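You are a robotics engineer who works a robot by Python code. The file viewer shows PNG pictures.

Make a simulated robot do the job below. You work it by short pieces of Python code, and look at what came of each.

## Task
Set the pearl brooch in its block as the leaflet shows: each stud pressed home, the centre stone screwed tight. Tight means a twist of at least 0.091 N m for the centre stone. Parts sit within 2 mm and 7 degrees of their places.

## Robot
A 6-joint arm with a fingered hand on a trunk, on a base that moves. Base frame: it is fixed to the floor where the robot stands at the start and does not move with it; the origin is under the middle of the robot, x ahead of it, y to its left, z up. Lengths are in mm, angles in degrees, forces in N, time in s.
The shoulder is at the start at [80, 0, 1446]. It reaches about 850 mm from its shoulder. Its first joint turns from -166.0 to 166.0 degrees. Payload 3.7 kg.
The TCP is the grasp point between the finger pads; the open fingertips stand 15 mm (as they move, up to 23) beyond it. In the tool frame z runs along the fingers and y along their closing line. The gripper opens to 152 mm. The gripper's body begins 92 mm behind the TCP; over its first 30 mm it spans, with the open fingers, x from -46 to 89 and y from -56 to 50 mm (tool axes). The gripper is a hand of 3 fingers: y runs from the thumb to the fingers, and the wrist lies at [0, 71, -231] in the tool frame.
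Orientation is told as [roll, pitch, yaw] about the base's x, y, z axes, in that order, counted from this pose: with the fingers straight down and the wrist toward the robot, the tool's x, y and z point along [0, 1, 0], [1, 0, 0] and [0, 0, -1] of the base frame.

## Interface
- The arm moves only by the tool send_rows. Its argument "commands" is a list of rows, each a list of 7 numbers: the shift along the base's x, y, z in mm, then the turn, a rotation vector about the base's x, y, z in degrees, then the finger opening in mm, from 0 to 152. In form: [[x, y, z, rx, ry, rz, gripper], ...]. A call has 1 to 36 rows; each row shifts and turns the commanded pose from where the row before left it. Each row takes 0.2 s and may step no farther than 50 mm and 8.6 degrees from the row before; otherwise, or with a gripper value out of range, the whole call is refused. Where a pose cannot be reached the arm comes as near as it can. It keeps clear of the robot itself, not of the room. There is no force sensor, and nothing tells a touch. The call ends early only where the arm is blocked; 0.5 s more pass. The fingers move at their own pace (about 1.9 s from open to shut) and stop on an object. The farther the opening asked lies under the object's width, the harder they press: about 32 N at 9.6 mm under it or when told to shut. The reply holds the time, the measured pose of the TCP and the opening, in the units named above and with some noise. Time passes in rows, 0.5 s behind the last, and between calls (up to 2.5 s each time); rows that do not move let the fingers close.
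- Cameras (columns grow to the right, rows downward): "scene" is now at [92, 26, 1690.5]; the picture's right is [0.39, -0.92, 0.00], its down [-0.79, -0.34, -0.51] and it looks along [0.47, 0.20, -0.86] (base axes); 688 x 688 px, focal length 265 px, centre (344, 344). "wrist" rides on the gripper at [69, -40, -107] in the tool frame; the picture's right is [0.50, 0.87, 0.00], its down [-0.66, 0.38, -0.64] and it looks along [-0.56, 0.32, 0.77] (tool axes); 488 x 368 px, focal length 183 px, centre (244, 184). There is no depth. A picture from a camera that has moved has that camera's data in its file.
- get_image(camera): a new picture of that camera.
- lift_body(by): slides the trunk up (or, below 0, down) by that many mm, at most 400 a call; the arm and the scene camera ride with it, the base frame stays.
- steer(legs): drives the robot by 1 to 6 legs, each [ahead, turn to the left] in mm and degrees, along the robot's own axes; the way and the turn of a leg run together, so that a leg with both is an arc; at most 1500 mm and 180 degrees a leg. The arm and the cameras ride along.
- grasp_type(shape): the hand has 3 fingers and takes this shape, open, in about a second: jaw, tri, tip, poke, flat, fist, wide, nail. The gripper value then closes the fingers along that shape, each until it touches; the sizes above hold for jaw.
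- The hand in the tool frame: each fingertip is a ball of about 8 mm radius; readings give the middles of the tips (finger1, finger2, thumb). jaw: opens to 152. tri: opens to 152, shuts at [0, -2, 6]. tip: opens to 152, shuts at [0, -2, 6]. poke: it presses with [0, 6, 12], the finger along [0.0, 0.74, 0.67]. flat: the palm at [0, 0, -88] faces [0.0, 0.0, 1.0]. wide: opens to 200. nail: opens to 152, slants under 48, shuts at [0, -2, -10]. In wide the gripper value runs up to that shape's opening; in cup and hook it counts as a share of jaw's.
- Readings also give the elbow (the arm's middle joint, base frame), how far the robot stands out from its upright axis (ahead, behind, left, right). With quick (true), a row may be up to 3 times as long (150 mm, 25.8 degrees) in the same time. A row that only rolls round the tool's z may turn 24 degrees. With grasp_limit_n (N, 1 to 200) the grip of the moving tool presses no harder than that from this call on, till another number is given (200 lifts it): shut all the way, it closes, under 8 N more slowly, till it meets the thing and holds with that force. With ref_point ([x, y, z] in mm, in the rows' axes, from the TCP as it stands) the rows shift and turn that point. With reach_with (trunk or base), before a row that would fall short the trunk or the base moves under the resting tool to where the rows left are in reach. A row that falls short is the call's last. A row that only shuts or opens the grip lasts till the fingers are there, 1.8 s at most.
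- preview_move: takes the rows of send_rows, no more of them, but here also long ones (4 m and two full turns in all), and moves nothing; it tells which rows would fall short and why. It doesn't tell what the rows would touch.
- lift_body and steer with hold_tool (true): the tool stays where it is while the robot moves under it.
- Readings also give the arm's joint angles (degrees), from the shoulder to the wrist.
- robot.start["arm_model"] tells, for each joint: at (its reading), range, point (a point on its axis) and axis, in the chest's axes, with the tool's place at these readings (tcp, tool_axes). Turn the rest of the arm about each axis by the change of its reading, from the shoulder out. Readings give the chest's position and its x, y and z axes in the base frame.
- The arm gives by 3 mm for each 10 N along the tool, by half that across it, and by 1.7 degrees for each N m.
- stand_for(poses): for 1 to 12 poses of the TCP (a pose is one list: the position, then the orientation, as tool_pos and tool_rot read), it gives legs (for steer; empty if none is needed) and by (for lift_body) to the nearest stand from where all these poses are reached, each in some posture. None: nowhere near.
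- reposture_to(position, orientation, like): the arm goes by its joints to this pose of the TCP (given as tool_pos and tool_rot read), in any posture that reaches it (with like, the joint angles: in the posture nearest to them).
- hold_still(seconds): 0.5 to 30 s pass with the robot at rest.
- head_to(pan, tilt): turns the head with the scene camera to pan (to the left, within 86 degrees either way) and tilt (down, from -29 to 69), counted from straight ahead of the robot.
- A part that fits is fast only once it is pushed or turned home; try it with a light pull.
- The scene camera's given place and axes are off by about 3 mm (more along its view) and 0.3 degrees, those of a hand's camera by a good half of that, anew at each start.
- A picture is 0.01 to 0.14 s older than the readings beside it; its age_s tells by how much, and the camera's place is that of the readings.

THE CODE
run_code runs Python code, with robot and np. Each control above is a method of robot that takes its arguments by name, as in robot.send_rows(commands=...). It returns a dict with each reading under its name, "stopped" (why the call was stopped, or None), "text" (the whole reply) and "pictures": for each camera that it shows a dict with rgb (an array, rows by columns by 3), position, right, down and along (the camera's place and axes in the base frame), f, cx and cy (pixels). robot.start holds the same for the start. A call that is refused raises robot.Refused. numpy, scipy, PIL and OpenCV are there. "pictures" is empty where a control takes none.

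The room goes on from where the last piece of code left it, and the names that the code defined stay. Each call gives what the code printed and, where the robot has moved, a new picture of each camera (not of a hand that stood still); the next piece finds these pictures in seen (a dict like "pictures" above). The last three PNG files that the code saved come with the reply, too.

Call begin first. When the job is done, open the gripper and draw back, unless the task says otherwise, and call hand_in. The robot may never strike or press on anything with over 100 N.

Request:
begin()

```text
The code runs in /workdir/runs/start0.
time_s: 0.0
tool_pos: [528.1, -96.9, 922.8]
tool_rot: [0.0, 0.0, -0.1]
opening: 152.0
shape: jaw
fingertips: [[72.5, 42.7, 5.1], [-73.1, 42.2, 6.3], [0.9, -84.0, 6.0]]
joint angles: [10.6, 49.5, 0.0, 26.3, -7.5, -115.2, -11.4]
elbow: [357.9, -52.3, 1252.4]
trunk travel left (down, up): [-807.0, 33.0]
robot x, y, heading: [-0.7, -1.7, 0.2]
stands out: [654.0, 268.0, 304.0, 304.0]
chest position: [0.8, 0.1, 1445.6]
chest axes: [[1.0, 0.0, 0.0], [0.0, 1.0, 0.0], [0.0, 0.0, 1.0]]
head pan, tilt: [22.9, 59.5]
at 0 s; pictures: scene, wrist
```

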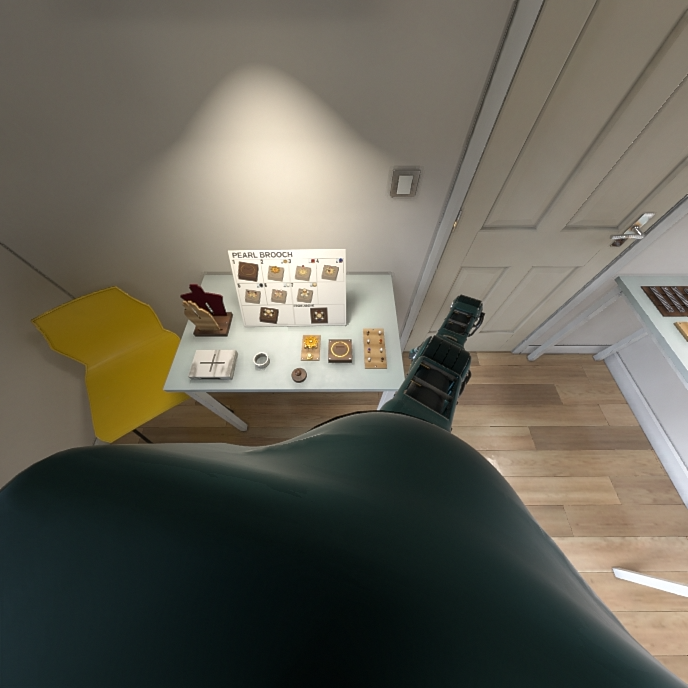

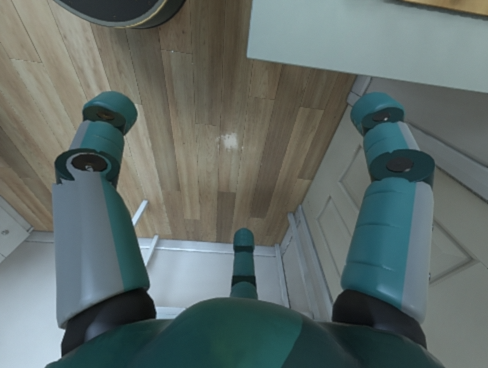

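```python
from PIL import Image
import json
print({k:v for k,v in robot.start.items() if k not in('pictures','text')})
for c,p in robot.start['pictures'].items():
    print(c,{k:v for k,v in p.items() if k!='rgb'})
def crop(p,box,s,name):
    rgb=p['rgb'] if isinstance(p,dict) else p
    im=Image.fromarray(rgb).crop(box); im=im.resize((int(im.width*s),int(im.height*s)),Image.BICUBIC); im.save(name)
p=robot.start['pictures']['scene']
crop(p,(220,240,360,335),7,'a.png')
crop(p,(270,315,410,400),7,'b.png')
```

```text
{'stopped': None, 'time_s': 0.0, 'tool_pos': [528.1, -96.9, 922.8], 'tool_rot': [0.0, 0.0, -0.1], 'opening': 152.0, 'shape': 'jaw', 'fingertips': [[72.5, 42.7, 5.1], [-73.1, 42.2, 6.3], [0.9, -84.0, 6.0]], 'joint angles': [10.6, 49.5, 0.0, 26.3, -7.5, -115.2, -11.4], 'elbow': [357.9, -52.3, 1252.4], 'trunk travel left (down, up)': [-807.0, 33.0], 'robot x, y, heading': [-0.7, -1.7, 0.2], 'stands out': [654.0, 268.0, 304.0, 304.0], 'chest position': [0.8, 0.1, 1445.6], 'chest axes': [[1.0, 0.0, 0.0], [0.0, 1.0, 0.0], [0.0, 0.0, 1.0]], 'head pan, tilt': [22.9, 59.5], 'arm_model': {'at': [10.59, 49.49, 0.0, 26.35, -7.5, -115.17, -11.36], 'range': [[-164.0, 164.0], [-66.0, 124.0], [0.0, 0.0], [2.0, 147.0], [-164.0, 164.0], [-115.0, 55.0], [-172.0, 172.0]], 'point': [[79.9, 0.1, 98.3], [79.9, 0.0, 0.1], [156.5, -14.3, -66.4], [357.4, -51.8, -195.0], [428.8, -65.2, -249.4], [598.4, -96.9, -292.9], [553.4, -96.9, -346.6]], 'axis': [[0.0, 0.0, -1.0], [-0.1838, -0.983, 0.0], [0.0, 0.0, 0.0], [-0.1838, -0.983, 0.0], [0.9531, -0.1782, -0.2446], [-0.1508, -0.9804, 0.1266], [-0.6427, 0.0, -0.7661]], 'slides': [False, False, False, False, False, False, False], 'tcp': [527.7, -96.9, -523.5], 'tool_axes': [[0.0, 1.0, 0.0], [1.0, 0.0, 0.0001], [0.0001, 0.0, -1.0]]}}
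scene {'position': array([  92. ,   26. , 1690.5]), 'right': array([ 0.3888, -0.9213,  0.    ]), 'down': array([-0.7941, -0.3351, -0.5071]), 'along': array([ 0.4671,  0.1972, -0.8619]), 'f': 264.7, 'cx': 344.0, 'cy': 344.0, 'age_s': 0.046}
wrist {'position': array([ 486.2,  -28. , 1030. ]), 'right': array([ 8.663e-01,  4.995e-01, -5.000e-04]), 'down': array([ 0.3822, -0.6622,  0.6446]), 'along': array([ 0.3216, -0.5586, -0.7645]), 'f': 183.1, 'cx': 244.0, 'cy': 184.0, 'age_s': 0.045}
at 0 s; pictures: a.png, b.png
```

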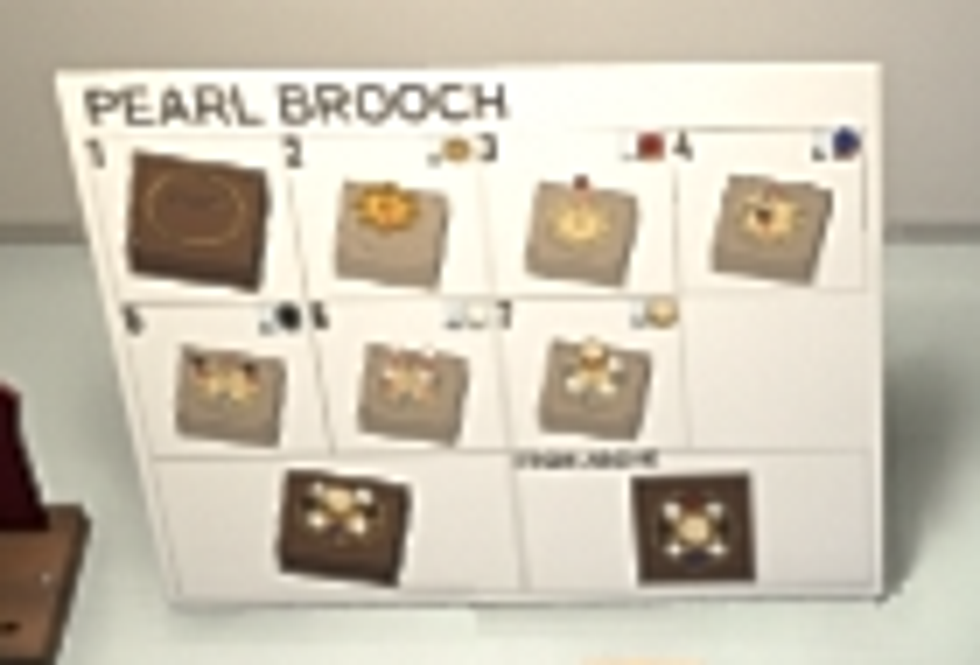

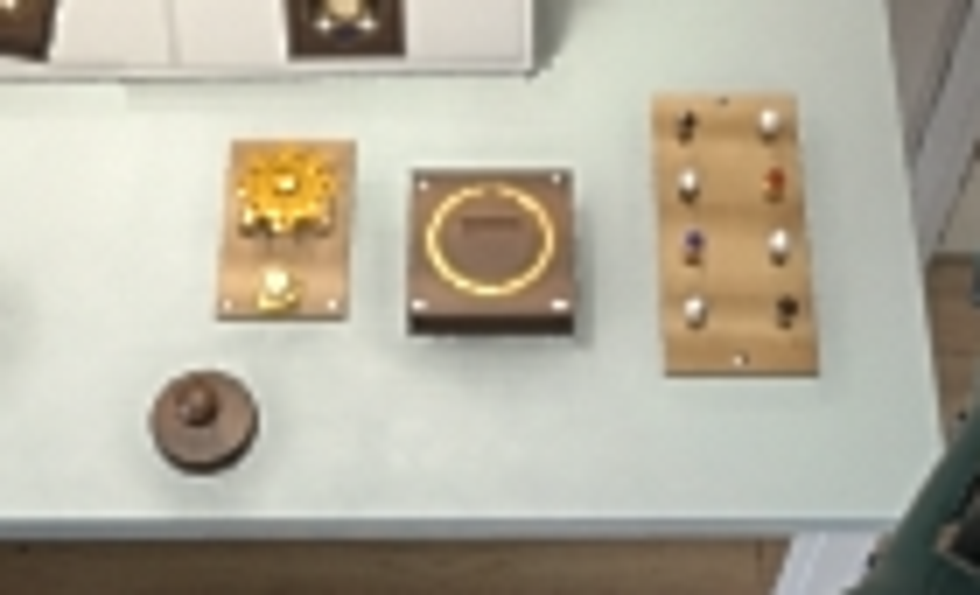

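```python
from scipy.spatial.transform import Rotation as Rot
import cv2
R0=np.array([[0,1,0],[1,0,0],[0,0,-1.]]).T
def Rof(rpy): return Rot.from_euler('xyz',rpy,degrees=True).as_matrix()@R0
def rpyof(R): return Rot.from_matrix(R@R0.T).as_euler('xyz',degrees=True)
def ray(p,u,v):
    d=np.array(p['along'])+np.array(p['right'])*(u-p['cx'])/p['f']+np.array(p['down'])*(v-p['cy'])/p['f']
    return np.array(p['position'],float),d/np.linalg.norm(d)
def onz(p,u,v,z):
    o,d=ray(p,u,v); return o+d*(z-o[2])/d[2]
def proj(p,X):
    X=np.asarray(X,float)-p['position']
    z=X@p['along']; return np.stack([p['cx']+p['f']*(X@p['right'])/z,p['cy']+p['f']*(X@p['down'])/z],-1)
def tri(obs):
    A=np.zeros((3,3));b=np.zeros(3)
    for p,u,v in obs:
        o,d=ray(p,u,v);M=np.eye(3)-np.outer(d,d);A+=M;b+=M@o
    X=np.linalg.solve(A,b)
    return X,[np.round(proj(p,X)-[u,v],1) for p,u,v in obs]
s0=robot.start['pictures']['scene'];w0=robot.start['pictures']['wrist']
print(tri([(s0,404,389.5),(w0,247.5,57)]))
crop(s0,(150,230,450,430),3.4,'a.png')
```

```text
(array([502.42902191, -44.90268072, 760.49377956]), [array([0.8, 0.3]), array([ 1.3, -2.7])])
at 0 s; pictures: a.png
```

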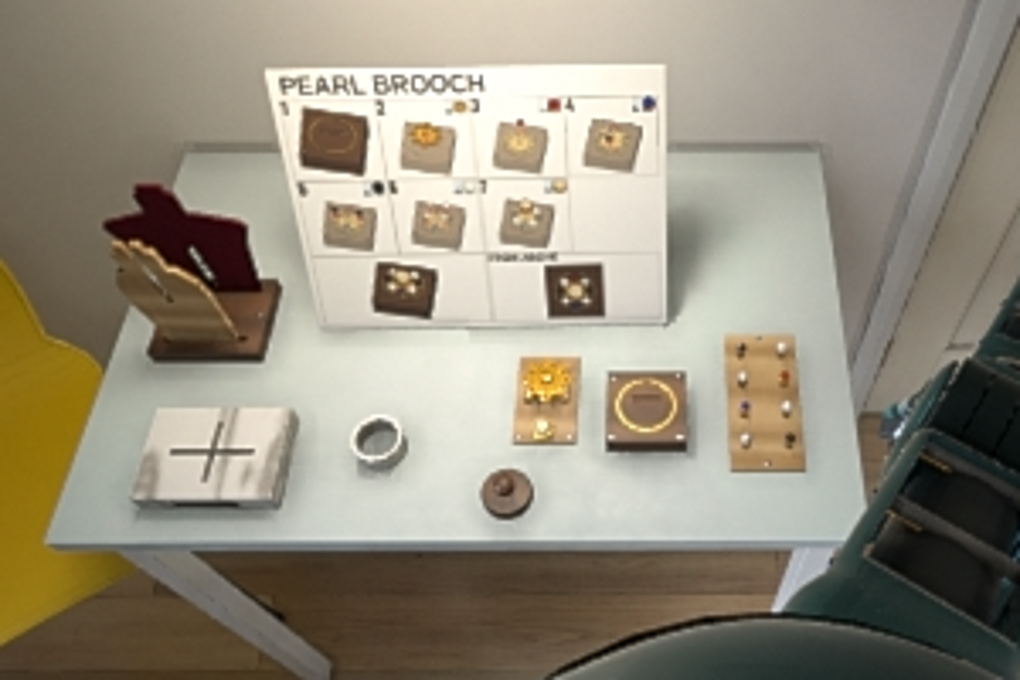

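```python
for n,(u,v,z) in dict(FR=(404,389.5,755),FL=(164,390,755),BR=(391.5,273,755),BL=(204,273,755),block=(340,349,795),brooch=(311,341.5,790),stone=(310,356,780),rack=(375,348,765),pusher=(299,375,770),cup=(261,359,790),leafBL=(245,325.5,755),leafBR=(346.5,325.5,755)).items():
    print(n,onz(s0,u,v,z).round())
print(robot.start['text'])
```

```text
FR [505. -42. 755.]
FL [156. 780. 755.]
BR [1058.  183.  755.]
BL [ 703. 1024.  755.]
block [551. 236. 795.]
brooch [540. 357. 790.]
stone [484. 335. 780.]
rack [625. 116. 765.]
pusher [400. 340. 770.]
cup [396. 498. 790.]
leafBL [519. 666. 755.]
leafBR [688. 266. 755.]
time_s: 0.0
tool_pos: [528.1, -96.9, 922.8]
tool_rot: [0.0, 0.0, -0.1]
opening: 152.0
shape: jaw
fingertips: [[72.5, 42.7, 5.1], [-73.1, 42.2, 6.3], [0.9, -84.0, 6.0]]
joint angles: [10.6, 49.5, 0.0, 26.3, -7.5, -115.2, -11.4]
elbow: [357.9, -52.3, 1252.4]
trunk travel left (down, up): [-807.0, 33.0]
robot x, y, heading: [-0.7, -1.7, 0.2]
stands out: [654.0, 268.0, 304.0, 304.0]
chest position: [0.8, 0.1, 1445.6]
chest axes: [[1.0, 0.0, 0.0], [0.0, 1.0, 0.0], [0.0, 0.0, 1.0]]
head pan, tilt: [22.9, 59.5]
at 0 s; pictures: none, as the robot has not moved
```

```python
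am=robot.start['arm_model']
AT=np.array(am['at']);RG=np.array(am['range']);PT=np.array(am['point']);AX=np.array(am['axis'])
def fk(q):
    R=np.eye(3);t=np.zeros(3)
    for i in range(7):
        if i==2: continue
        Ri=Rot.from_rotvec(AX[i]/np.linalg.norm(AX[i])*np.radians(q[i]-AT[i])).as_matrix()
        ti=PT[i]-Ri@PT[i]
        t=R@ti+t;R=R@Ri
    return R@np.array(am['tcp'])+t,R@np.array(am['tool_axes']).T
from scipy.optimize import least_squares
IDX=[0,1,3,4,5,6]
def ik(P,R,q0,chest=(0,0,1445.6),head=0):
    Rc=Rot.from_euler('z',head,degrees=True).as_matrix()
    P=Rc.T@(np.array(P)-chest);R=Rc.T@R
    def f(x):
        q=np.zeros(7);q[IDX]=x;p,r=fk(q)
        return np.r_[p-P,300*Rot.from_matrix(r@R.T).as_rotvec()]
    x0=np.clip(np.array(q0)[IDX],RG[IDX,0]+.01,RG[IDX,1]-.01)
    s=least_squares(f,x0,bounds=(RG[IDX,0],RG[IDX,1]))
    q=np.zeros(7);q[IDX]=s.x
    return q,np.linalg.norm(s.fun)
for ch in (1445,1345,1245):
  print(ch)
  for sg in (1,-1):
    q=AT.copy()
    for yaw in range(0,200,30):
        q,e=ik([551,236,810],Rof([0,0,23+sg*yaw]),q,(0,0,ch))
        print(23+sg*yaw,q.round(),round(e,1))
```

```text
1445
23 [-26.  49.   0.  13.   2. -92.   3.] 91.9
53 [-29.  48.   0.  13. -15. -90. -20.] 87.9
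83 [-32.  47.   0.  13. -30. -81. -41.] 74.3
113 [-34.  46.   0.  13. -42. -68. -60.] 53.8
143 [-34.  44.   0.  13. -49. -51. -79.] 30.8
173 [ -31.   43.    0.   13.  -48.  -32. -105.] 11.4
203 [ -27.   43.    0.   13.  -10.  -16. -168.] 2.4
23 [-26.  49.   0.  13.   2. -92.   3.] 91.9
-7 [-23.  48.   0.  13.  19. -88.  25.] 85.5
-37 [-21.  47.   0.  13.  33. -79.  45.] 69.9
-67 [-19.  46.   0.  13.  44. -65.  65.] 48.3
-97 [-20.  44.   0.  13.  50. -47.  85.] 25.6
-127 [-23.  43.   0.  13.  45. -27. 114.] 8.0
-157 [-25.  47.   0.   2.  10.  -9. 172.] 16.6
1345
23 [ -26.   57.    0.   13.    2. -104.    3.] 49.9
53 [ -30.   56.    0.   13.  -15. -102.  -22.] 45.5
83 [-32.  56.   0.  13. -30. -93. -46.] 30.4
113 [-34.  54.   0.  13. -40. -79. -67.] 7.5
143 [-34.  58.   0.   2. -47. -57. -84.] 16.0
173 [ -32.   57.    0.    2.  -43.  -38. -112.] 38.4
203 [ -27.   57.    0.    2.   -7.  -24. -170.] 48.9
23 [ -26.   57.    0.   13.    2. -104.    3.] 49.9
-7 [ -23.   56.    0.   13.   19. -100.   28.] 42.8
-37 [-20.  55.   0.  13.  33. -90.  51.] 25.5
-67 [-19.  54.   0.  13.  41. -75.  72.] 1.3
-97 [-19.  58.   0.   2.  47. -53.  89.] 22.0
-127 [-22.  57.   0.   2.  38. -33. 122.] 42.3
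-157 [-24.  57.   0.   2.   9. -23. 172.] 54.7
1245
23 [ -26.   66.    0.   11.    2. -115.    3.] 19.1
53 [ -30.   65.    0.   13.  -16. -113.  -25.] 14.2
83 [-33.  69.   0.   3. -30. -99. -48.] 0.0
113 [-34.  69.   0.   2. -39. -85. -70.] 24.1
143 [-34.  68.   0.   2. -42. -68. -93.] 51.9
173 [ -32.   68.    0.    2.  -34.  -50. -124.] 75.9
203 [ -27.   68.    0.    2.   -6.  -39. -172.] 87.1
23 [ -26.   66.    0.   11.    2. -115.    3.] 19.1
-7 [ -23.   65.    0.   13.   20. -112.   32.] 11.3
-37 [-20.  69.   0.   2.  33. -95.  53.] 4.9
-67 [-19.  68.   0.   2.  41. -81.  75.] 30.7
-97 [-19.  68.   0.   2.  41. -64. 100.] 58.3
-127 [-22.  68.   0.   2.  29. -47. 134.] 80.0
-157 [-24.  67.   0.   2.   8. -39. 172.] 93.0
at 0 s; pictures: none, as the robot has not moved
```

```python
def ikbest(P,R,chest,head=0,seeds=None):
    best=None
    seeds=seeds or [[-25,20,0,70,0,-90,0],[-25,20,0,70,-40,-70,-80],[-25,20,0,70,40,-70,80],[-25,20,0,70,-30,-40,-150],[-25,20,0,70,30,-40,150],[-25,20,0,70,150,30,0],[-25,20,0,70,-150,30,0]]
    for s in seeds:
        q,e=ik(P,R,s,chest,head)
        m=min((q-RG[:,0])[IDX].min(),(RG[:,1]-q)[IDX].min())
        sc=e*100-m
        if best is None or sc<best[0]: best=(sc,q,e)
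    return best[1],best[2]
for d in (600,500):
 for ch in (1445,1345,1245,1145):
  print(d,ch)
  for yaw in range(0,200,30):
        q,e=ikbest([d,0,810],Rof([0,0,yaw]),(0,0,ch))
        print('  ',yaw,q.round(),round(e,1))
```

```text
600 1445
   0 [  0.  48.   0.  13.  -0. -92.  -0.] 87.5
   30 [ -3.  48.   0.  13. -17. -89. -22.] 82.3
   60 [ -6.  47.   0.  13. -31. -80. -43.] 67.7
   90 [ -7.  46.   0.  13. -43. -67. -62.] 46.6
   120 [ -7.  44.   0.  13. -50. -49. -82.] 23.6
   150 [  -4.   43.    0.   13.  -47.  -30. -109.] 5.0
   180 [  1.  47.   0.   2.   8.  -9. 172.] 4.6
600 1345
   0 [   0.   56.    0.   13.   -0. -105.   -0.] 45.3
   30 [  -3.   56.    0.   13.  -17. -101.  -25.] 39.5
   60 [ -6.  55.   0.  13. -31. -92. -48.] 23.3
   90 [ -8.  52.   0.  18. -40. -79. -71.] 0.0
   120 [  -7.   36.    0.   51.  -38.  -73. -106.] 0.0
   150 [  -4.   29.    0.   63.  -25.  -60. -139.] 0.0
   180 [  3.  27.   0.  66.   7. -53. 172.] 24.0
600 1245
   0 [   0.   66.    0.   10.   -0. -115.   -0.] 14.2
   30 [  -3.   65.    0.   13.  -18. -113.  -28.] 7.9
   60 [  -6.   54.    0.   37.  -34. -113.  -61.] 0.0
   90 [  -8.   44.    0.   58.  -41. -104.  -92.] 0.0
   120 [  -7.   36.    0.   73.  -36.  -91. -119.] 0.0
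   150 [  -4.   31.    0.   82.  -22.  -79. -148.] 0.0
   180 [  3.  29.   0.  85.   6. -74. 172.] 33.0
600 1145
   0 [   0.   77.    0.    2.   -0. -115.   -0.] 37.5
   30 [  -3.   78.    0.    2.  -19. -115.  -30.] 18.2
   60 [  -6.   71.    0.   18.  -35. -115.  -62.] 29.8
   90 [  -8.   49.    0.   69.  -45. -115. -104.] 6.7
   120 [  -7.   42.    0.   83.  -38. -104. -129.] 0.0
   150 [  -4.   38.    0.   92.  -21.  -95. -154.] 0.0
   180 [  2.  36.   0.  95.   4. -91. 172.] 40.3
500 1445
   0 [  0.  44.   0.  13.  -0. -95.  -0.] 23.3
   30 [ -4.  44.   0.  13. -16. -92. -21.] 18.3
   60 [ -8.  43.   0.  13. -31. -84. -41.] 4.1
   90 [-10.  28.   0.  43. -40. -81. -70.] 0.0
   120 [ -9.  19.   0.  59. -41. -67. -98.] 0.0
   150 [  -6.   13.    0.   68.  -29.  -50. -131.] 0.0
   180 [  3.  10.   0.  70.   7. -41. 172.] 16.4
500 1345
   0 [   0.   47.    0.   26.   -0. -115.   -0.] 20.7
   30 [  -4.   42.    0.   35.  -18. -115.  -28.] 21.5
   60 [  -8.   29.    0.   63.  -34. -115.  -61.] 1.0
   90 [ -10.   22.    0.   75.  -40. -102.  -87.] 0.0
   120 [  -9.   16.    0.   85.  -37.  -85. -113.] 0.0
   150 [  -6.   11.    0.   92.  -23.  -70. -143.] 0.0
   180 [  4.   9.   0.  95.   7. -63. 172.] 25.0
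500 1245
   0 [   0.   66.    0.    2.   -0. -115.   -0.] 56.5
   30 [  -4.   66.    0.    2.  -17. -112.  -26.] 62.4
   60 [  -6.   38.    0.   58.  -37. -115.  -69.] 72.4
   90 [  -9.   25.    0.   91.  -45. -115. -101.] 7.1
   120 [  -9.   20.    0.  102.  -38. -101. -125.] 0.0
   150 [  -6.   15.    0.  108.  -22.  -89. -151.] 0.0
   180 [  4.  13.   0. 111.   6. -84. 172.] 34.0
500 1145
   0 [   0.   73.    0.    2.   -0. -115.   -0.] 109.6
   30 [  -3.   74.    0.    2.  -19. -115.  -32.] 101.4
   60 [  -8.   76.    0.    2.  -33. -115.  -57.] 103.8
   90 [  -8.   30.    0.   98.  -49. -115. -113.] 66.1
   120 [  -9.   28.    0.  111.  -42. -115. -138.] 4.9
   150 [  -6.   25.    0.  118.  -23. -108. -159.] 0.0
   180 [   2.   23.    0.  121.    3. -104.  172.] 42.2
at 0 s; pictures: none, as the robot has not moved
```

```python
TH=np.radians(23.0)
U=np.array([np.cos(TH),np.sin(TH),0]);V=np.array([-np.sin(TH),np.cos(TH),0]);Z=np.array([0,0,1.])
def T2B(d,l,z): return U*d+V*l+Z*z
def B2T(X): X=np.asarray(X); return np.stack([X@U,X@V,X[...,2]],-1)
a=np.radians(40);b=np.radians(30)
CR=np.array([np.sin(b),np.cos(b),0]);CA=np.array([-np.cos(b)*np.sin(a),np.sin(b)*np.sin(a),np.cos(a)]);CD=np.cross(CA,CR)
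print(CR,CD,CA)
CP=np.array([69.,-40,-107])
RC=np.stack([CR,CD,CA],1)
def campose(C,head,tilt):
    h=np.radians(head);t=np.radians(tilt)
    al=np.array([np.cos(h)*np.cos(t),np.sin(h)*np.cos(t),-np.sin(t)])
    r=np.array([-np.sin(h),np.cos(h),0]);d=np.cross(al,r)
    R=np.stack([r,d,al],1)@RC.T
    return np.array(C)-R@CP,R
class S: pass
st=S(); st.P=np.array([527.7,-96.9,922.5]); st.R=Rof([0,0,0]); st.g=152; st.last=robot.start
def mkrows(P,R,g,P0=None,R0_=None,step=40,astep=7.5,n=None):
    P0=st.P if P0 is None else P0; Ra=st.R if R0_ is None else R0_
    d=np.array(P,float)-P0; rv=Rot.from_matrix(R@Ra.T).as_rotvec(degrees=True)
    n=n or max(1,int(np.ceil(max(np.linalg.norm(d)/step,np.linalg.norm(rv)/astep))))
    return [list(map(float,np.r_[d/n,rv/n,g])) for i in range(n)]
def show(r):
    print('t',r['time_s'],'pos',r['tool_pos'],'rot',r['tool_rot'],'open',r['opening'],'q',r['joint angles'],'chestz',r['chest position'][2],'stop',r['stopped'])
def sync(r):
    st.P=np.array(r['tool_pos']);st.R=Rof(r['tool_rot']);st.last=r
def send(rows,v=True,**kw):
    for i in range(0,len(rows),36):
        ch=rows[i:i+36]
        r=robot.send_rows(commands=ch,**kw); st.last=r
        for w in ch:
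            st.P=st.P+np.array(w[:3]); st.R=Rot.from_rotvec(w[3:6],degrees=True).as_matrix()@st.R; st.g=w[6]
        if r['stopped']:
            print('STOPPED',r['text']); sync(r); raise RuntimeError('stopped')
    if v: show(r); print('   err',(np.array(r['tool_pos'])-st.P).round(1),Rot.from_matrix(Rof(r['tool_rot'])@st.R.T).as_rotvec(degrees=True).round(2))
    return r
def move(P=None,R=None,g=None,step=40,astep=7.5,n=None,v=True,**kw):
    P=st.P if P is None else P;R=st.R if R is None else R;g=st.g if g is None else g
    return send(mkrows(P,R,g,step=step,astep=astep,n=n),v=v,**kw)
P,R=campose(T2B(570,194,1030),23,30)
print(P,rpyof(R),ikbest(P,R,(0,0,1445)))
rows=mkrows(st.P+[0,0,50],st.R,152)+mkrows(P,R,152,P0=st.P+[0,0,50])
print(robot.preview_move(commands=rows)['text'])
rows=mkrows(P,R,152)
print(robot.preview_move(commands=rows)['text'])
```

```text
[0.5       0.8660254 0.       ] [-0.66341395  0.38302222 -0.64278761] [-0.5566704   0.3213938   0.76604444]
[551.50582447 445.00744106 956.7309636 ] [-17.49524076  -9.84655194  84.51876172] (array([-49.58869042,  60.72884375,   0.        ,  13.46967761,
       -28.42312128, -86.24648419, -22.8963555 ]), np.float64(61.377465883794585))
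would fall short: row 1, 2, 3, 4, 5, 6, 7, 13, 14, 15, 16 (row 1: joint 5 at its end (1 is at the shoulder); short by 23.0 mm and 0.0 degrees; no clear posture reaches the last pose from here; with reach_with the robot looks for a place from which the rows are in reach)
fingertips at the last pose, as now bent (base frame): [[489.0, 497.0, 937.0], [626.0, 476.0, 981.0], [545.0, 363.0, 937.0]]
would fall short: row 1, 2, 3, 4, 5, 6, 7, 8, 9, 14 (row 1: joint 5 at its end (1 is at the shoulder); short by 30.0 mm and 5.0 degrees; no clear posture reaches the last pose from here; with reach_with the robot looks for a place from which the rows are in reach)
fingertips at the last pose, as now bent (base frame): [[489.0, 497.0, 936.0], [626.0, 476.0, 980.0], [545.0, 363.0, 936.0]]
at 0 s; pictures: scene, wrist
```

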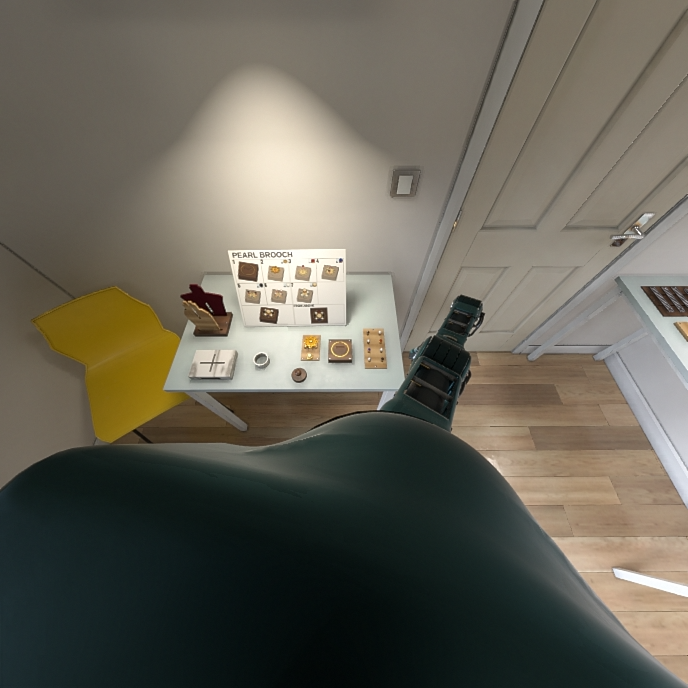

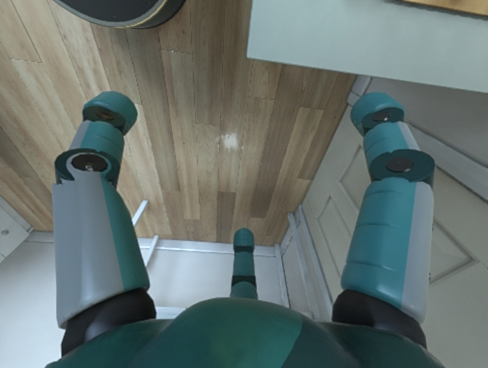

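```python
r=robot.steer(legs=[[0,23],[70,0]]);print(r['text']);sync(r)
```

```text
time_s: 2.8
tool_pos: [590.1, 145.0, 920.5]
tool_rot: [0.1, 0.2, 23.0]
opening: 152.0
shape: jaw
fingertips: [[72.5, 42.7, 5.1], [-73.1, 42.2, 6.3], [0.9, -84.0, 6.0]]
joint angles: [10.6, 49.4, 0.0, 26.6, -7.5, -115.4, -11.4]
elbow: [412.2, 119.5, 1252.7]
trunk travel left (down, up): [-807.0, 33.0]
robot x, y, heading: [61.9, 25.6, 23.2]
stands out: [657.0, 268.0, 304.0, 304.0]
chest position: [68.6, 28.8, 1447.3]
chest axes: [[0.9205, 0.3908, -0.0025], [-0.3908, 0.9205, 0.0001], [0.0023, 0.0009, 1.0]]
head pan, tilt: [22.9, 59.5]
at 3 s; pictures: scene, wrist
```

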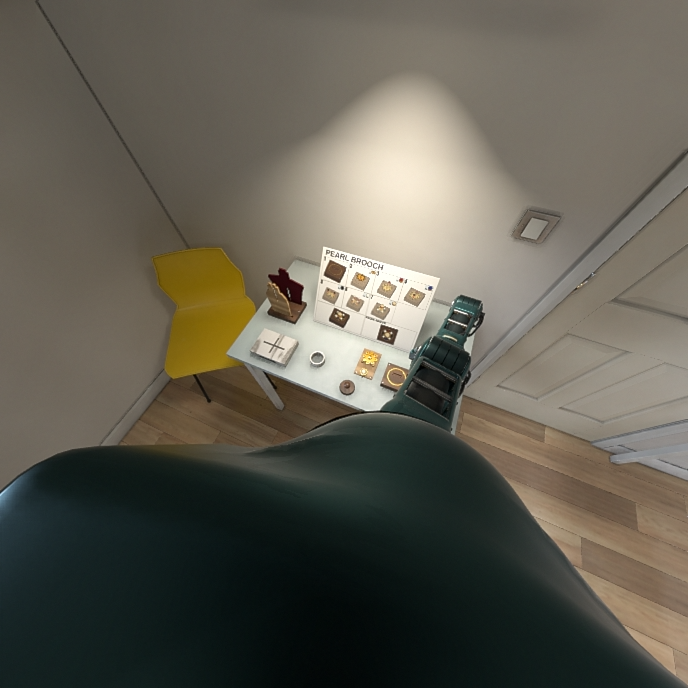

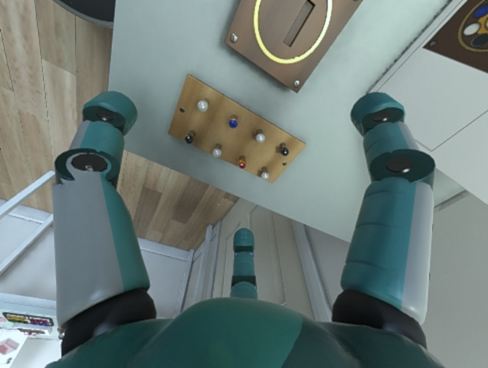

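```python
PICS=[]
def keep(tag=''):
    p=dict(robot.get_image(camera='wrist')['pictures']['wrist']); p['tag']=tag;p['cmdP']=st.P.copy();p['cmdR']=st.R.copy(); PICS.append(p); return p
r=robot.get_image(camera='wrist'); print(r.keys(), r['text'])
keep('first')
P1=T2B(610,-60,925);R1=Rof([-10,-5,83])
P,R=campose(T2B(570,150,1030),23,30)
rows=mkrows(P1,R1,152)+mkrows(P,R,152,P0=P1,R0_=R1)
print(robot.preview_move(commands=rows)['text'])
```

```text
dict_keys(['stopped', 'text', 'taken', 'pictures']) taken
would fall short: row 1, 2, 3, 5 (row 1: joint 5 at its end (1 is at the shoulder); short by 3.0 mm and 3.0 degrees; another posture of the arm reaches the last pose; with reach_with the robot looks for a place from which the rows are in reach)
fingertips at the last pose, as now bent (base frame): [[504.0, 456.0, 939.0], [641.0, 436.0, 983.0], [561.0, 322.0, 939.0]]
at 3 s; pictures: scene, wrist
```

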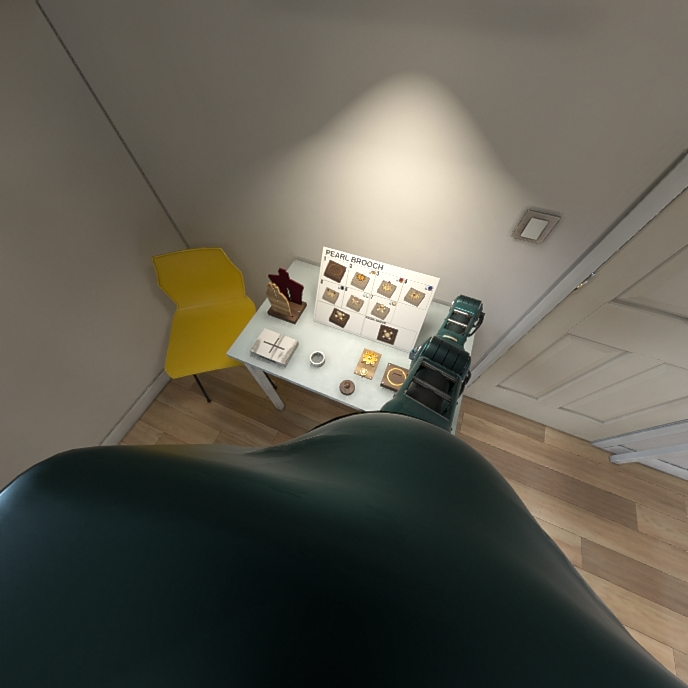

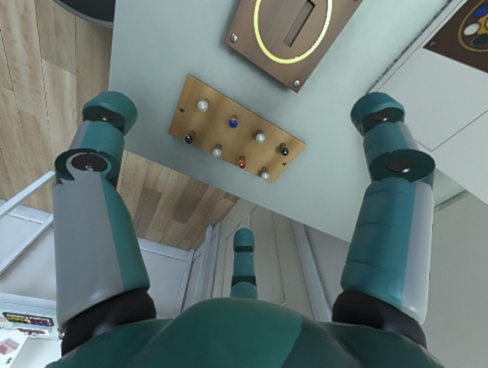

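```python
def rotT(axis,deg): return Rot.from_rotvec(np.array(axis)*deg,degrees=True).as_matrix()
def path(wps,g=None,**kw):
    g=st.g if g is None else g
    rows=[];P0=st.P;Ra=st.R
    for P,R in wps:
        rows+=mkrows(P,R,g,P0=P0,R0_=Ra,**kw);P0=np.array(P,float);Ra=R
    return rows
Pa=T2B(625,-95,925);Ra=rotT(V,-10)@Rof([0,0,23])
P,R=campose(T2B(570,150,1030),23,30)
rows=path([(Pa,Ra),(T2B(630,-40,930),rotT(V,-14)@Rof([0,0,83])),(P,R)])
print(len(rows),robot.preview_move(commands=rows)['text'])
```

```text
16 would fall short: row 1, 3 (row 1: joint 5 at its end (1 is at the shoulder); short by 5.0 mm and 3.0 degrees; another posture of the arm reaches the last pose; with reach_with the robot looks for a place from which the rows are in reach)
fingertips at the last pose, as now bent (base frame): [[504.0, 456.0, 939.0], [641.0, 435.0, 983.0], [561.0, 322.0, 939.0]]
at 3 s; pictures: scene, wrist
```

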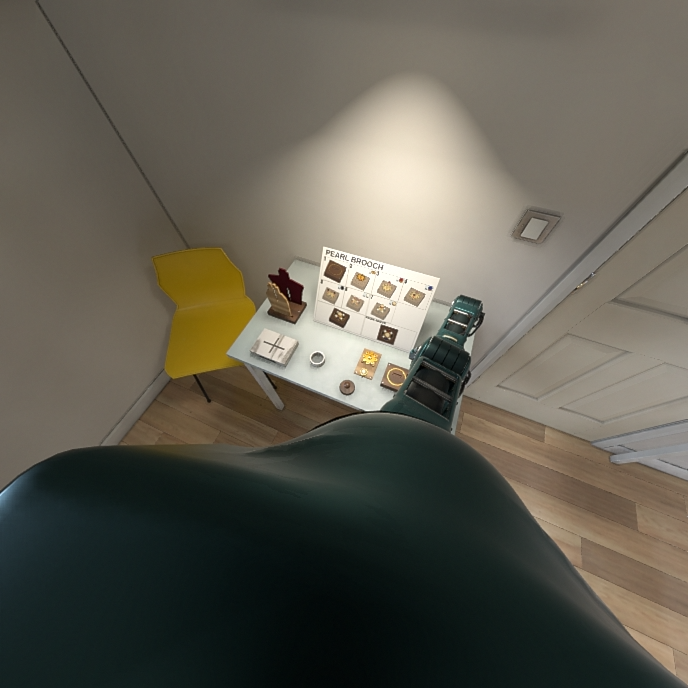

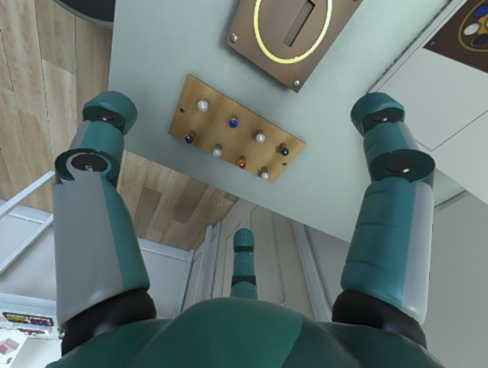

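```python
def chestT():
    r=st.last; return np.array(r['chest position']),np.array(r['chest axes']).T
def fkb(q):
    c,A=chestT();p,R=fk(q); 
    u,s,vt=np.linalg.svd(A@R)
    return c+A@p,u@vt
def ikb(P,R,q0=None):
    c,A=chestT(); q0=st.last['joint angles'] if q0 is None else q0
    return ik(P,R,q0,c,23.0)
q0=np.array(st.last['joint angles'])
q1,e=ikb(P,R,[-20,30,0,60,-30,-90,-50]);print(q1.round(),e)
wps=[fkb(q0+(q1-q0)*t) for t in np.linspace(0,1,9)[1:-1]]+[(P,R)]
for p_,r_ in wps: print(B2T(p_).round(),rpyof(r_).round())
rows=path(wps)
print(len(rows),robot.preview_move(commands=rows)['text'])
```

```text
[ -24.   45.    0.   43.  -30. -103.  -33.] 1.8188048054394024e-13
[617. -72. 924.] [-2. -2. 30.]
[633. -45. 926.] [-3. -4. 38.]
[647. -17. 929.] [-5. -6. 45.]
[658.  14. 932.] [-7. -7. 53.]
[668.  46. 937.] [-10.  -9.  61.]
[675.  80. 942.] [-12.  -9.  69.]
[679. 114. 948.] [-15. -10.  77.]
[682. 150. 957.] [-17. -10.  85.]
16 every row is in reach
fingertips at the last pose, as now bent (base frame): [[504.0, 457.0, 939.0], [642.0, 436.0, 983.0], [561.0, 323.0, 939.0]]
at 3 s; pictures: scene, wrist
```

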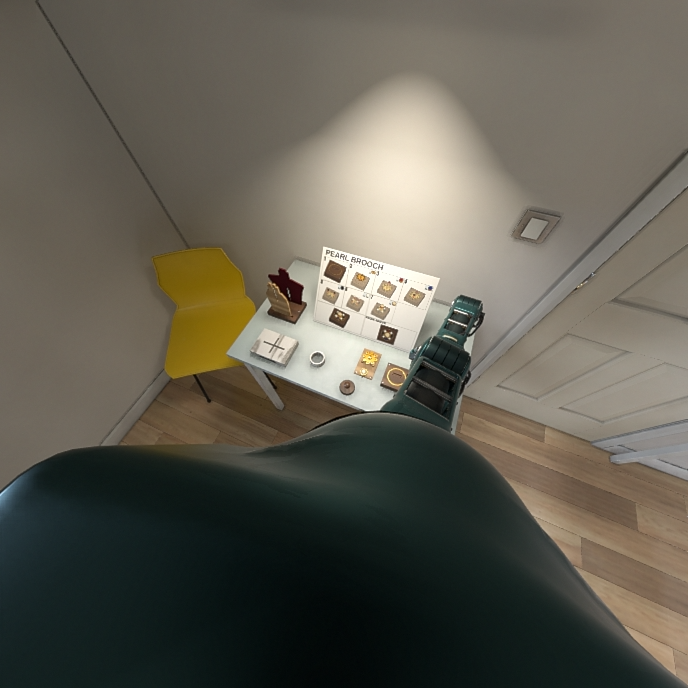

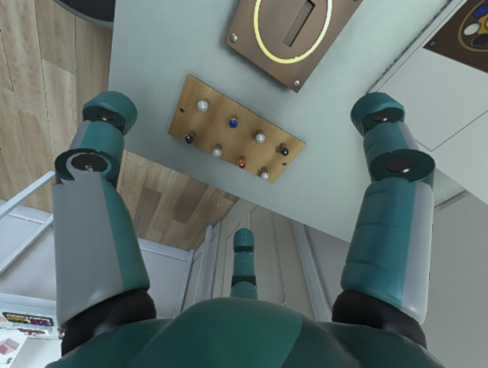

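```python
send(rows)
def avg(n=4,tag=''):
    ps=[robot.get_image(camera='wrist')['pictures']['wrist'] for i in range(n)]
    p=dict(ps[-1]); p['rgb']=np.mean([q['rgb'].astype(np.float32) for q in ps],0).round().astype(np.uint8)
    p['poss']=np.array([q['position'] for q in ps])
    p['position']=p['poss'].mean(0)
    M=np.mean([np.stack([q['right'],q['down'],q['along']],1) for q in ps],0);u,s,vt=np.linalg.svd(M);M=u@vt
    p['right'],p['down'],p['along']=M.T
    p['tag']=tag;p['cmdP']=st.P.copy();p['cmdR']=st.R.copy();PICS.append(p);return p
def up(p,box=None,s=3,name='a.png',rot=True):
    im=Image.fromarray(p['rgb'])
    if box: im=im.crop(box)
    im=im.resize((int(im.width*s),int(im.height*s)),Image.LANCZOS)
    if rot: im=im.rotate(180)
    im.save(name)
p=avg(4,'leaf1');print(p['poss']);up(p)
```

```text
t 6.6 pos [567.4, 404.5, 958.8] rot [-17.7, -9.7, 84.5] open 152.0 q [-23.9, 45.6, 0.0, 42.0, -30.6, -103.2, -32.9] chestz 1446.5 stop None
   err [-1.3 -0.   2.1] [-0.17 -0.19 -0.05]
[[ 462.4  361.6 1031.7]
 [ 462.4  361.6 1031.7]
 [ 462.4  361.6 1031.7]
 [ 462.4  361.6 1031.7]]
at 7 s; pictures: scene, wrist, a.png
```

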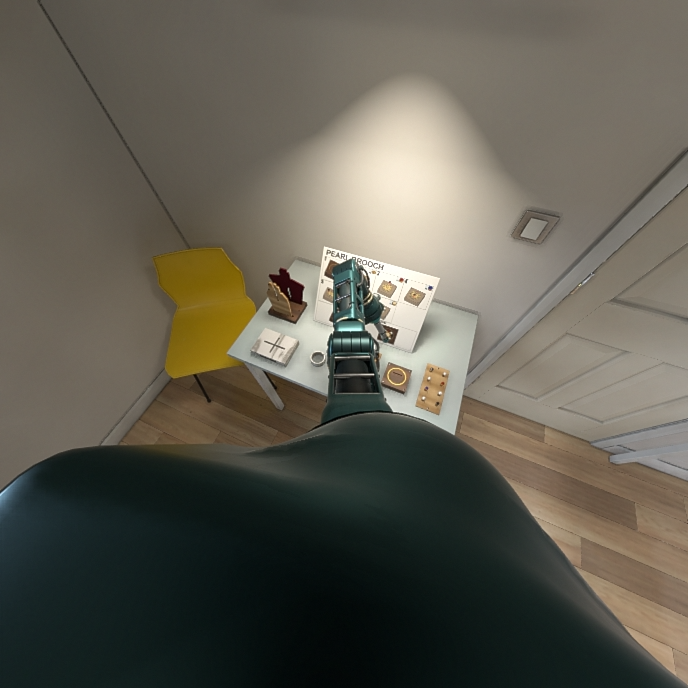

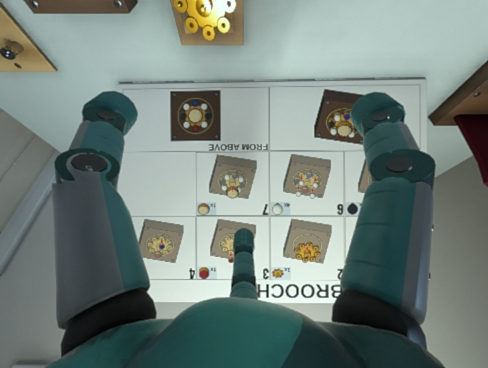

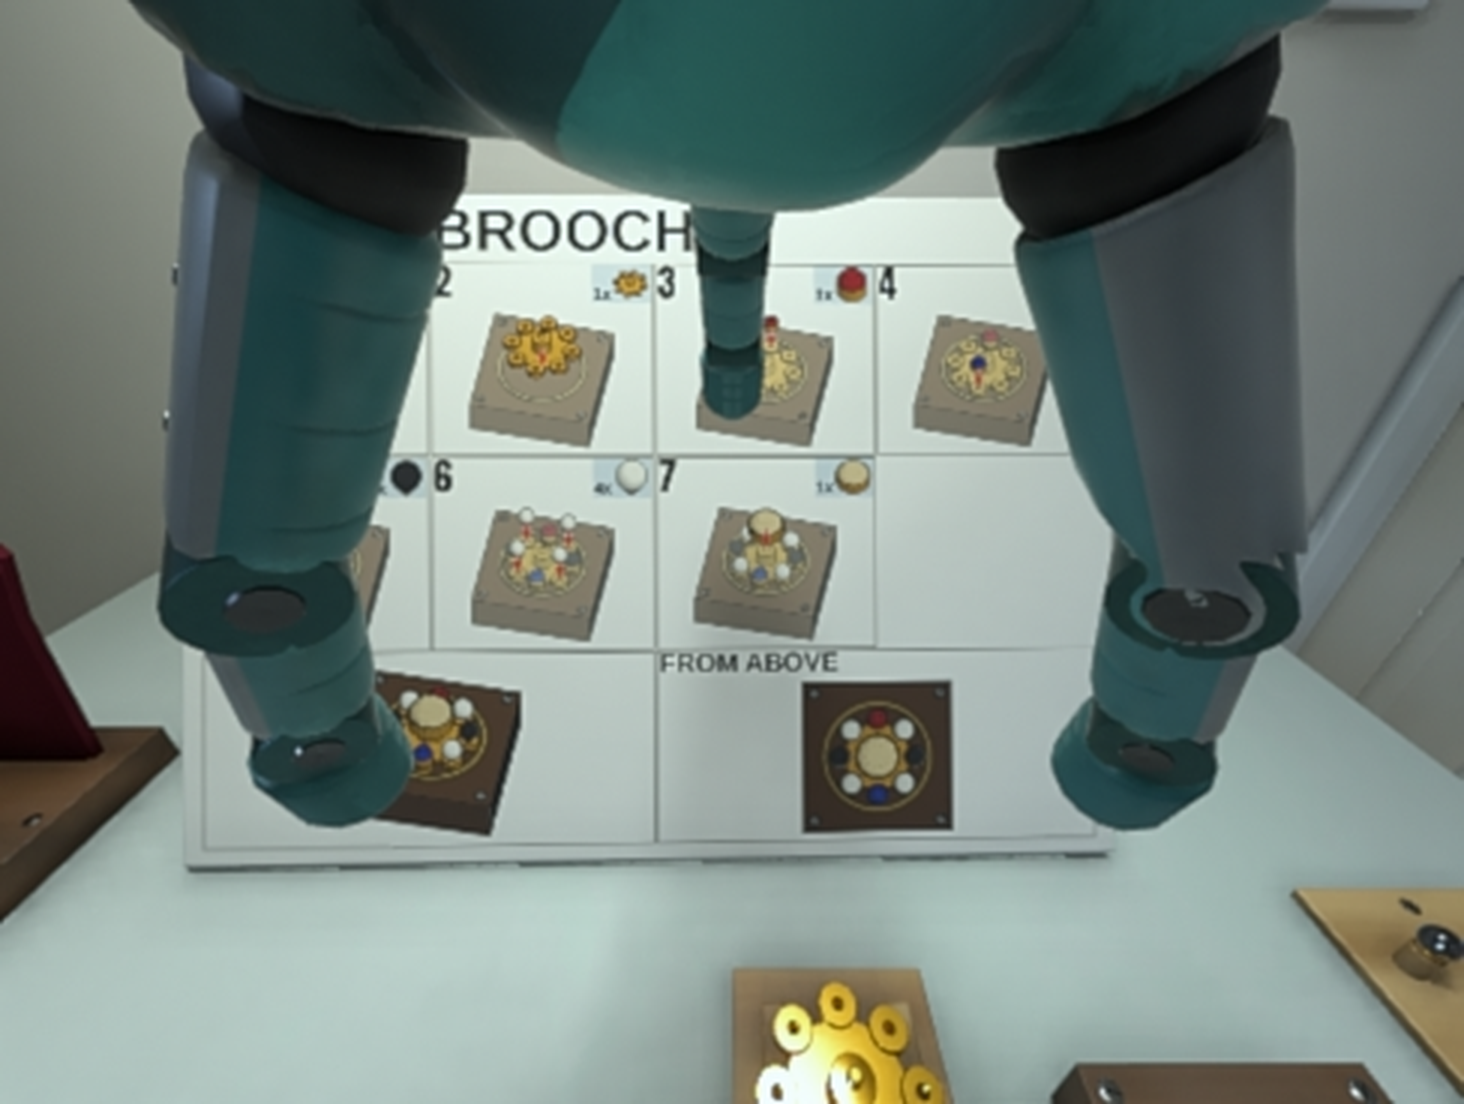

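```python
print(B2T(tri([(p,243.5,2),(p,243.5,2)])[0]) if 0 else '')
# leaflet plane check
for (u,v) in [(426,78.5),(118,83.5)]: print(B2T(onz(p,u,v,755)).round())
def jmove(P,R,g=None,v=True,pre=False):
    q0=np.array(st.last['joint angles']);q1,e=ikb(P,R)
    assert e<0.5,(q1,e)
    n=max(2,int(np.abs(q1-q0).max()/6))
    wps=[fkb(q0+(q1-q0)*t) for t in np.linspace(0,1,n+1)[1:-1]]+[(P,R)]
    rows=path(wps,g=g)
    if pre: return rows,wps
    return send(rows,v=v)
for i,(C) in enumerate([T2B(615,300,1030),T2B(615,110,1030),T2B(590,80,975)]):
    P,R=campose(C,23,30);print(B2T(P).round(),ikb(P,R))
```

```text
[728. 426. 755.]
[737. -45. 755.]
[727. 300. 957.] (array([-33.7394991 ,  60.90004824,   0.        ,  13.46913892,
       -25.9308092 , -88.562146  , -17.01442333]), np.float64(69.8530087186871))
[727. 110. 957.] (array([-17.76132348,  58.91938321,   0.        ,  13.46893741,
       -31.2162727 , -86.19122979, -30.13942028]), np.float64(7.383681535363384))
[702.  80. 902.] (array([-15.48853687,  52.99840134,   0.        ,  13.46889815,
       -32.17394376, -80.30094387, -28.8851452 ]), np.float64(5.128689712707416))
at 7 s; pictures: none, as the robot has not moved
```

```python
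LN=-U*np.cos(np.radians(29))+Z*np.sin(np.radians(29));L0=T2B(733,0,755)
def tipclear(P,R,tips=None):
    tips=np.array(st.last['fingertips']) if tips is None else tips
    W=P+tips@R.T
    return ((W-L0)@LN).round(),(W[:,2]).round()
for C,h,t in [(T2B(590,260,990),33,20),(T2B(590,240,990),40,20),(T2B(590,200,1010),45,20),(T2B(600,100,1000),23,15),(T2B(590,70,960),23,25),(T2B(590,70,950),30,25)]:
    P,R=campose(C,h,t);q,e=ikb(P,R);print(B2T(P).round(),q.round(),round(e,1),tipclear(P,R),round((C-L0)@LN))
```

```text
[711. 281. 937.] [-35.  56.   0.  13. -34. -78. -17.] 28.1 (array([136.,  60., 113.]), array([912., 974., 911.])) 239
[707. 276. 937.] [-34.  56.   0.  13. -35. -75. -23.] 15.7 (array([145.,  65., 108.]), array([912., 974., 911.])) 239
[704. 246. 957.] [-31.  46.   0.  38. -35. -84. -38.] 0.0 (array([163.,  80., 115.]), array([932., 994., 931.])) 249
[727. 100. 958.] [-19.  38.   0.  52. -36. -91. -31.] 0.0 (array([118.,  61., 117.]), array([ 930., 1001.,  929.])) 235
[708.  70. 897.] [-15.  47.   0.  23. -34. -80. -29.] 0.0 (array([111.,  36., 111.]), array([875., 927., 873.])) 224
[707.  84. 887.] [-16.  47.   0.  22. -35. -76. -33.] 0.0 (array([115.,  33.,  99.]), array([865., 917., 863.])) 220
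at 7 s; pictures: none, as the robot has not moved
```

```python
def look(tag,n=1):
    ps=[]
    for i in range(n):
        r=robot.hold_still(seconds=0.5); st.last=r
        q=r['pictures'].get('wrist') if r.get('pictures') else None
        ps.append(q or robot.get_image(camera='wrist')['pictures']['wrist'])
    p=dict(ps[-1]); p['rgb']=np.mean([q['rgb'].astype(np.float32) for q in ps],0).round().astype(np.uint8)
    p['poss']=np.array([q['position'] for q in ps])
    p['position']=p['poss'].mean(0)
    M=np.mean([np.stack([q['right'],q['down'],q['along']],1) for q in ps],0);u,s,vt=np.linalg.svd(M);M=u@vt
    p['right'],p['down'],p['along']=M.T
    p['tag']=tag;p['cmdP']=st.P.copy();p['cmdR']=st.R.copy();p['r']={k:v for k,v in r.items() if k not in('pictures','text')};PICS.append(p);return p
for i,(C,h,t) in enumerate([(T2B(590,200,1010),52,20),(T2B(600,100,1000),23,15),(T2B(590,70,960),23,25)]):
    P,R=campose(C,h,t);jmove(P,R);p=look('leaf%d'%i,3);print(p['poss']);up(p,(100,0,390,300),4,'abc'[i]+'.png')
```

```text
t 8.1 pos [537.9, 512.5, 959.0] rot [-26.5, -14.3, 115.6] open 152.0 q [-31.8, 43.3, 0.0, 44.5, -34.4, -83.6, -45.5] chestz 1446.5 stop None
   err [-2.4  1.2  1.8] [-0.19 -0.02  0.18]
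[[ 462.8  415.2 1010.8]
 [ 462.8  415.1 1010.7]
 [ 462.9  415.1 1010.8]]
t 11.3 pos [627.1, 375.6, 960.4] rot [-30.9, -16.7, 88.2] open 152.0 q [-18.9, 37.4, 0.0, 54.4, -35.6, -92.1, -32.0] chestz 1446.5 stop None
   err [-2.7 -0.5  2.3] [0.05 0.32 0.61]
[[ 509.8  325.7 1001.1]
 [ 509.9  326.6 1001.5]
 [ 509.9  326.8 1001.6]]
t 14.2 pos [622.1, 340.0, 898.8] rot [-22.0, -12.5, 85.6] open 152.0 q [-15.0, 44.2, 0.0, 30.3, -33.2, -83.2, -30.8] chestz 1446.5 stop None
   err [-1.8 -1.   2.1] [ 0.3  -0.03  0.22]
[[512.3 294.4 961.9]
 [512.3 294.5 962. ]
 [512.3 294.5 962. ]]
at 16 s; pictures: scene, wrist, a.png, b.png, c.png
```

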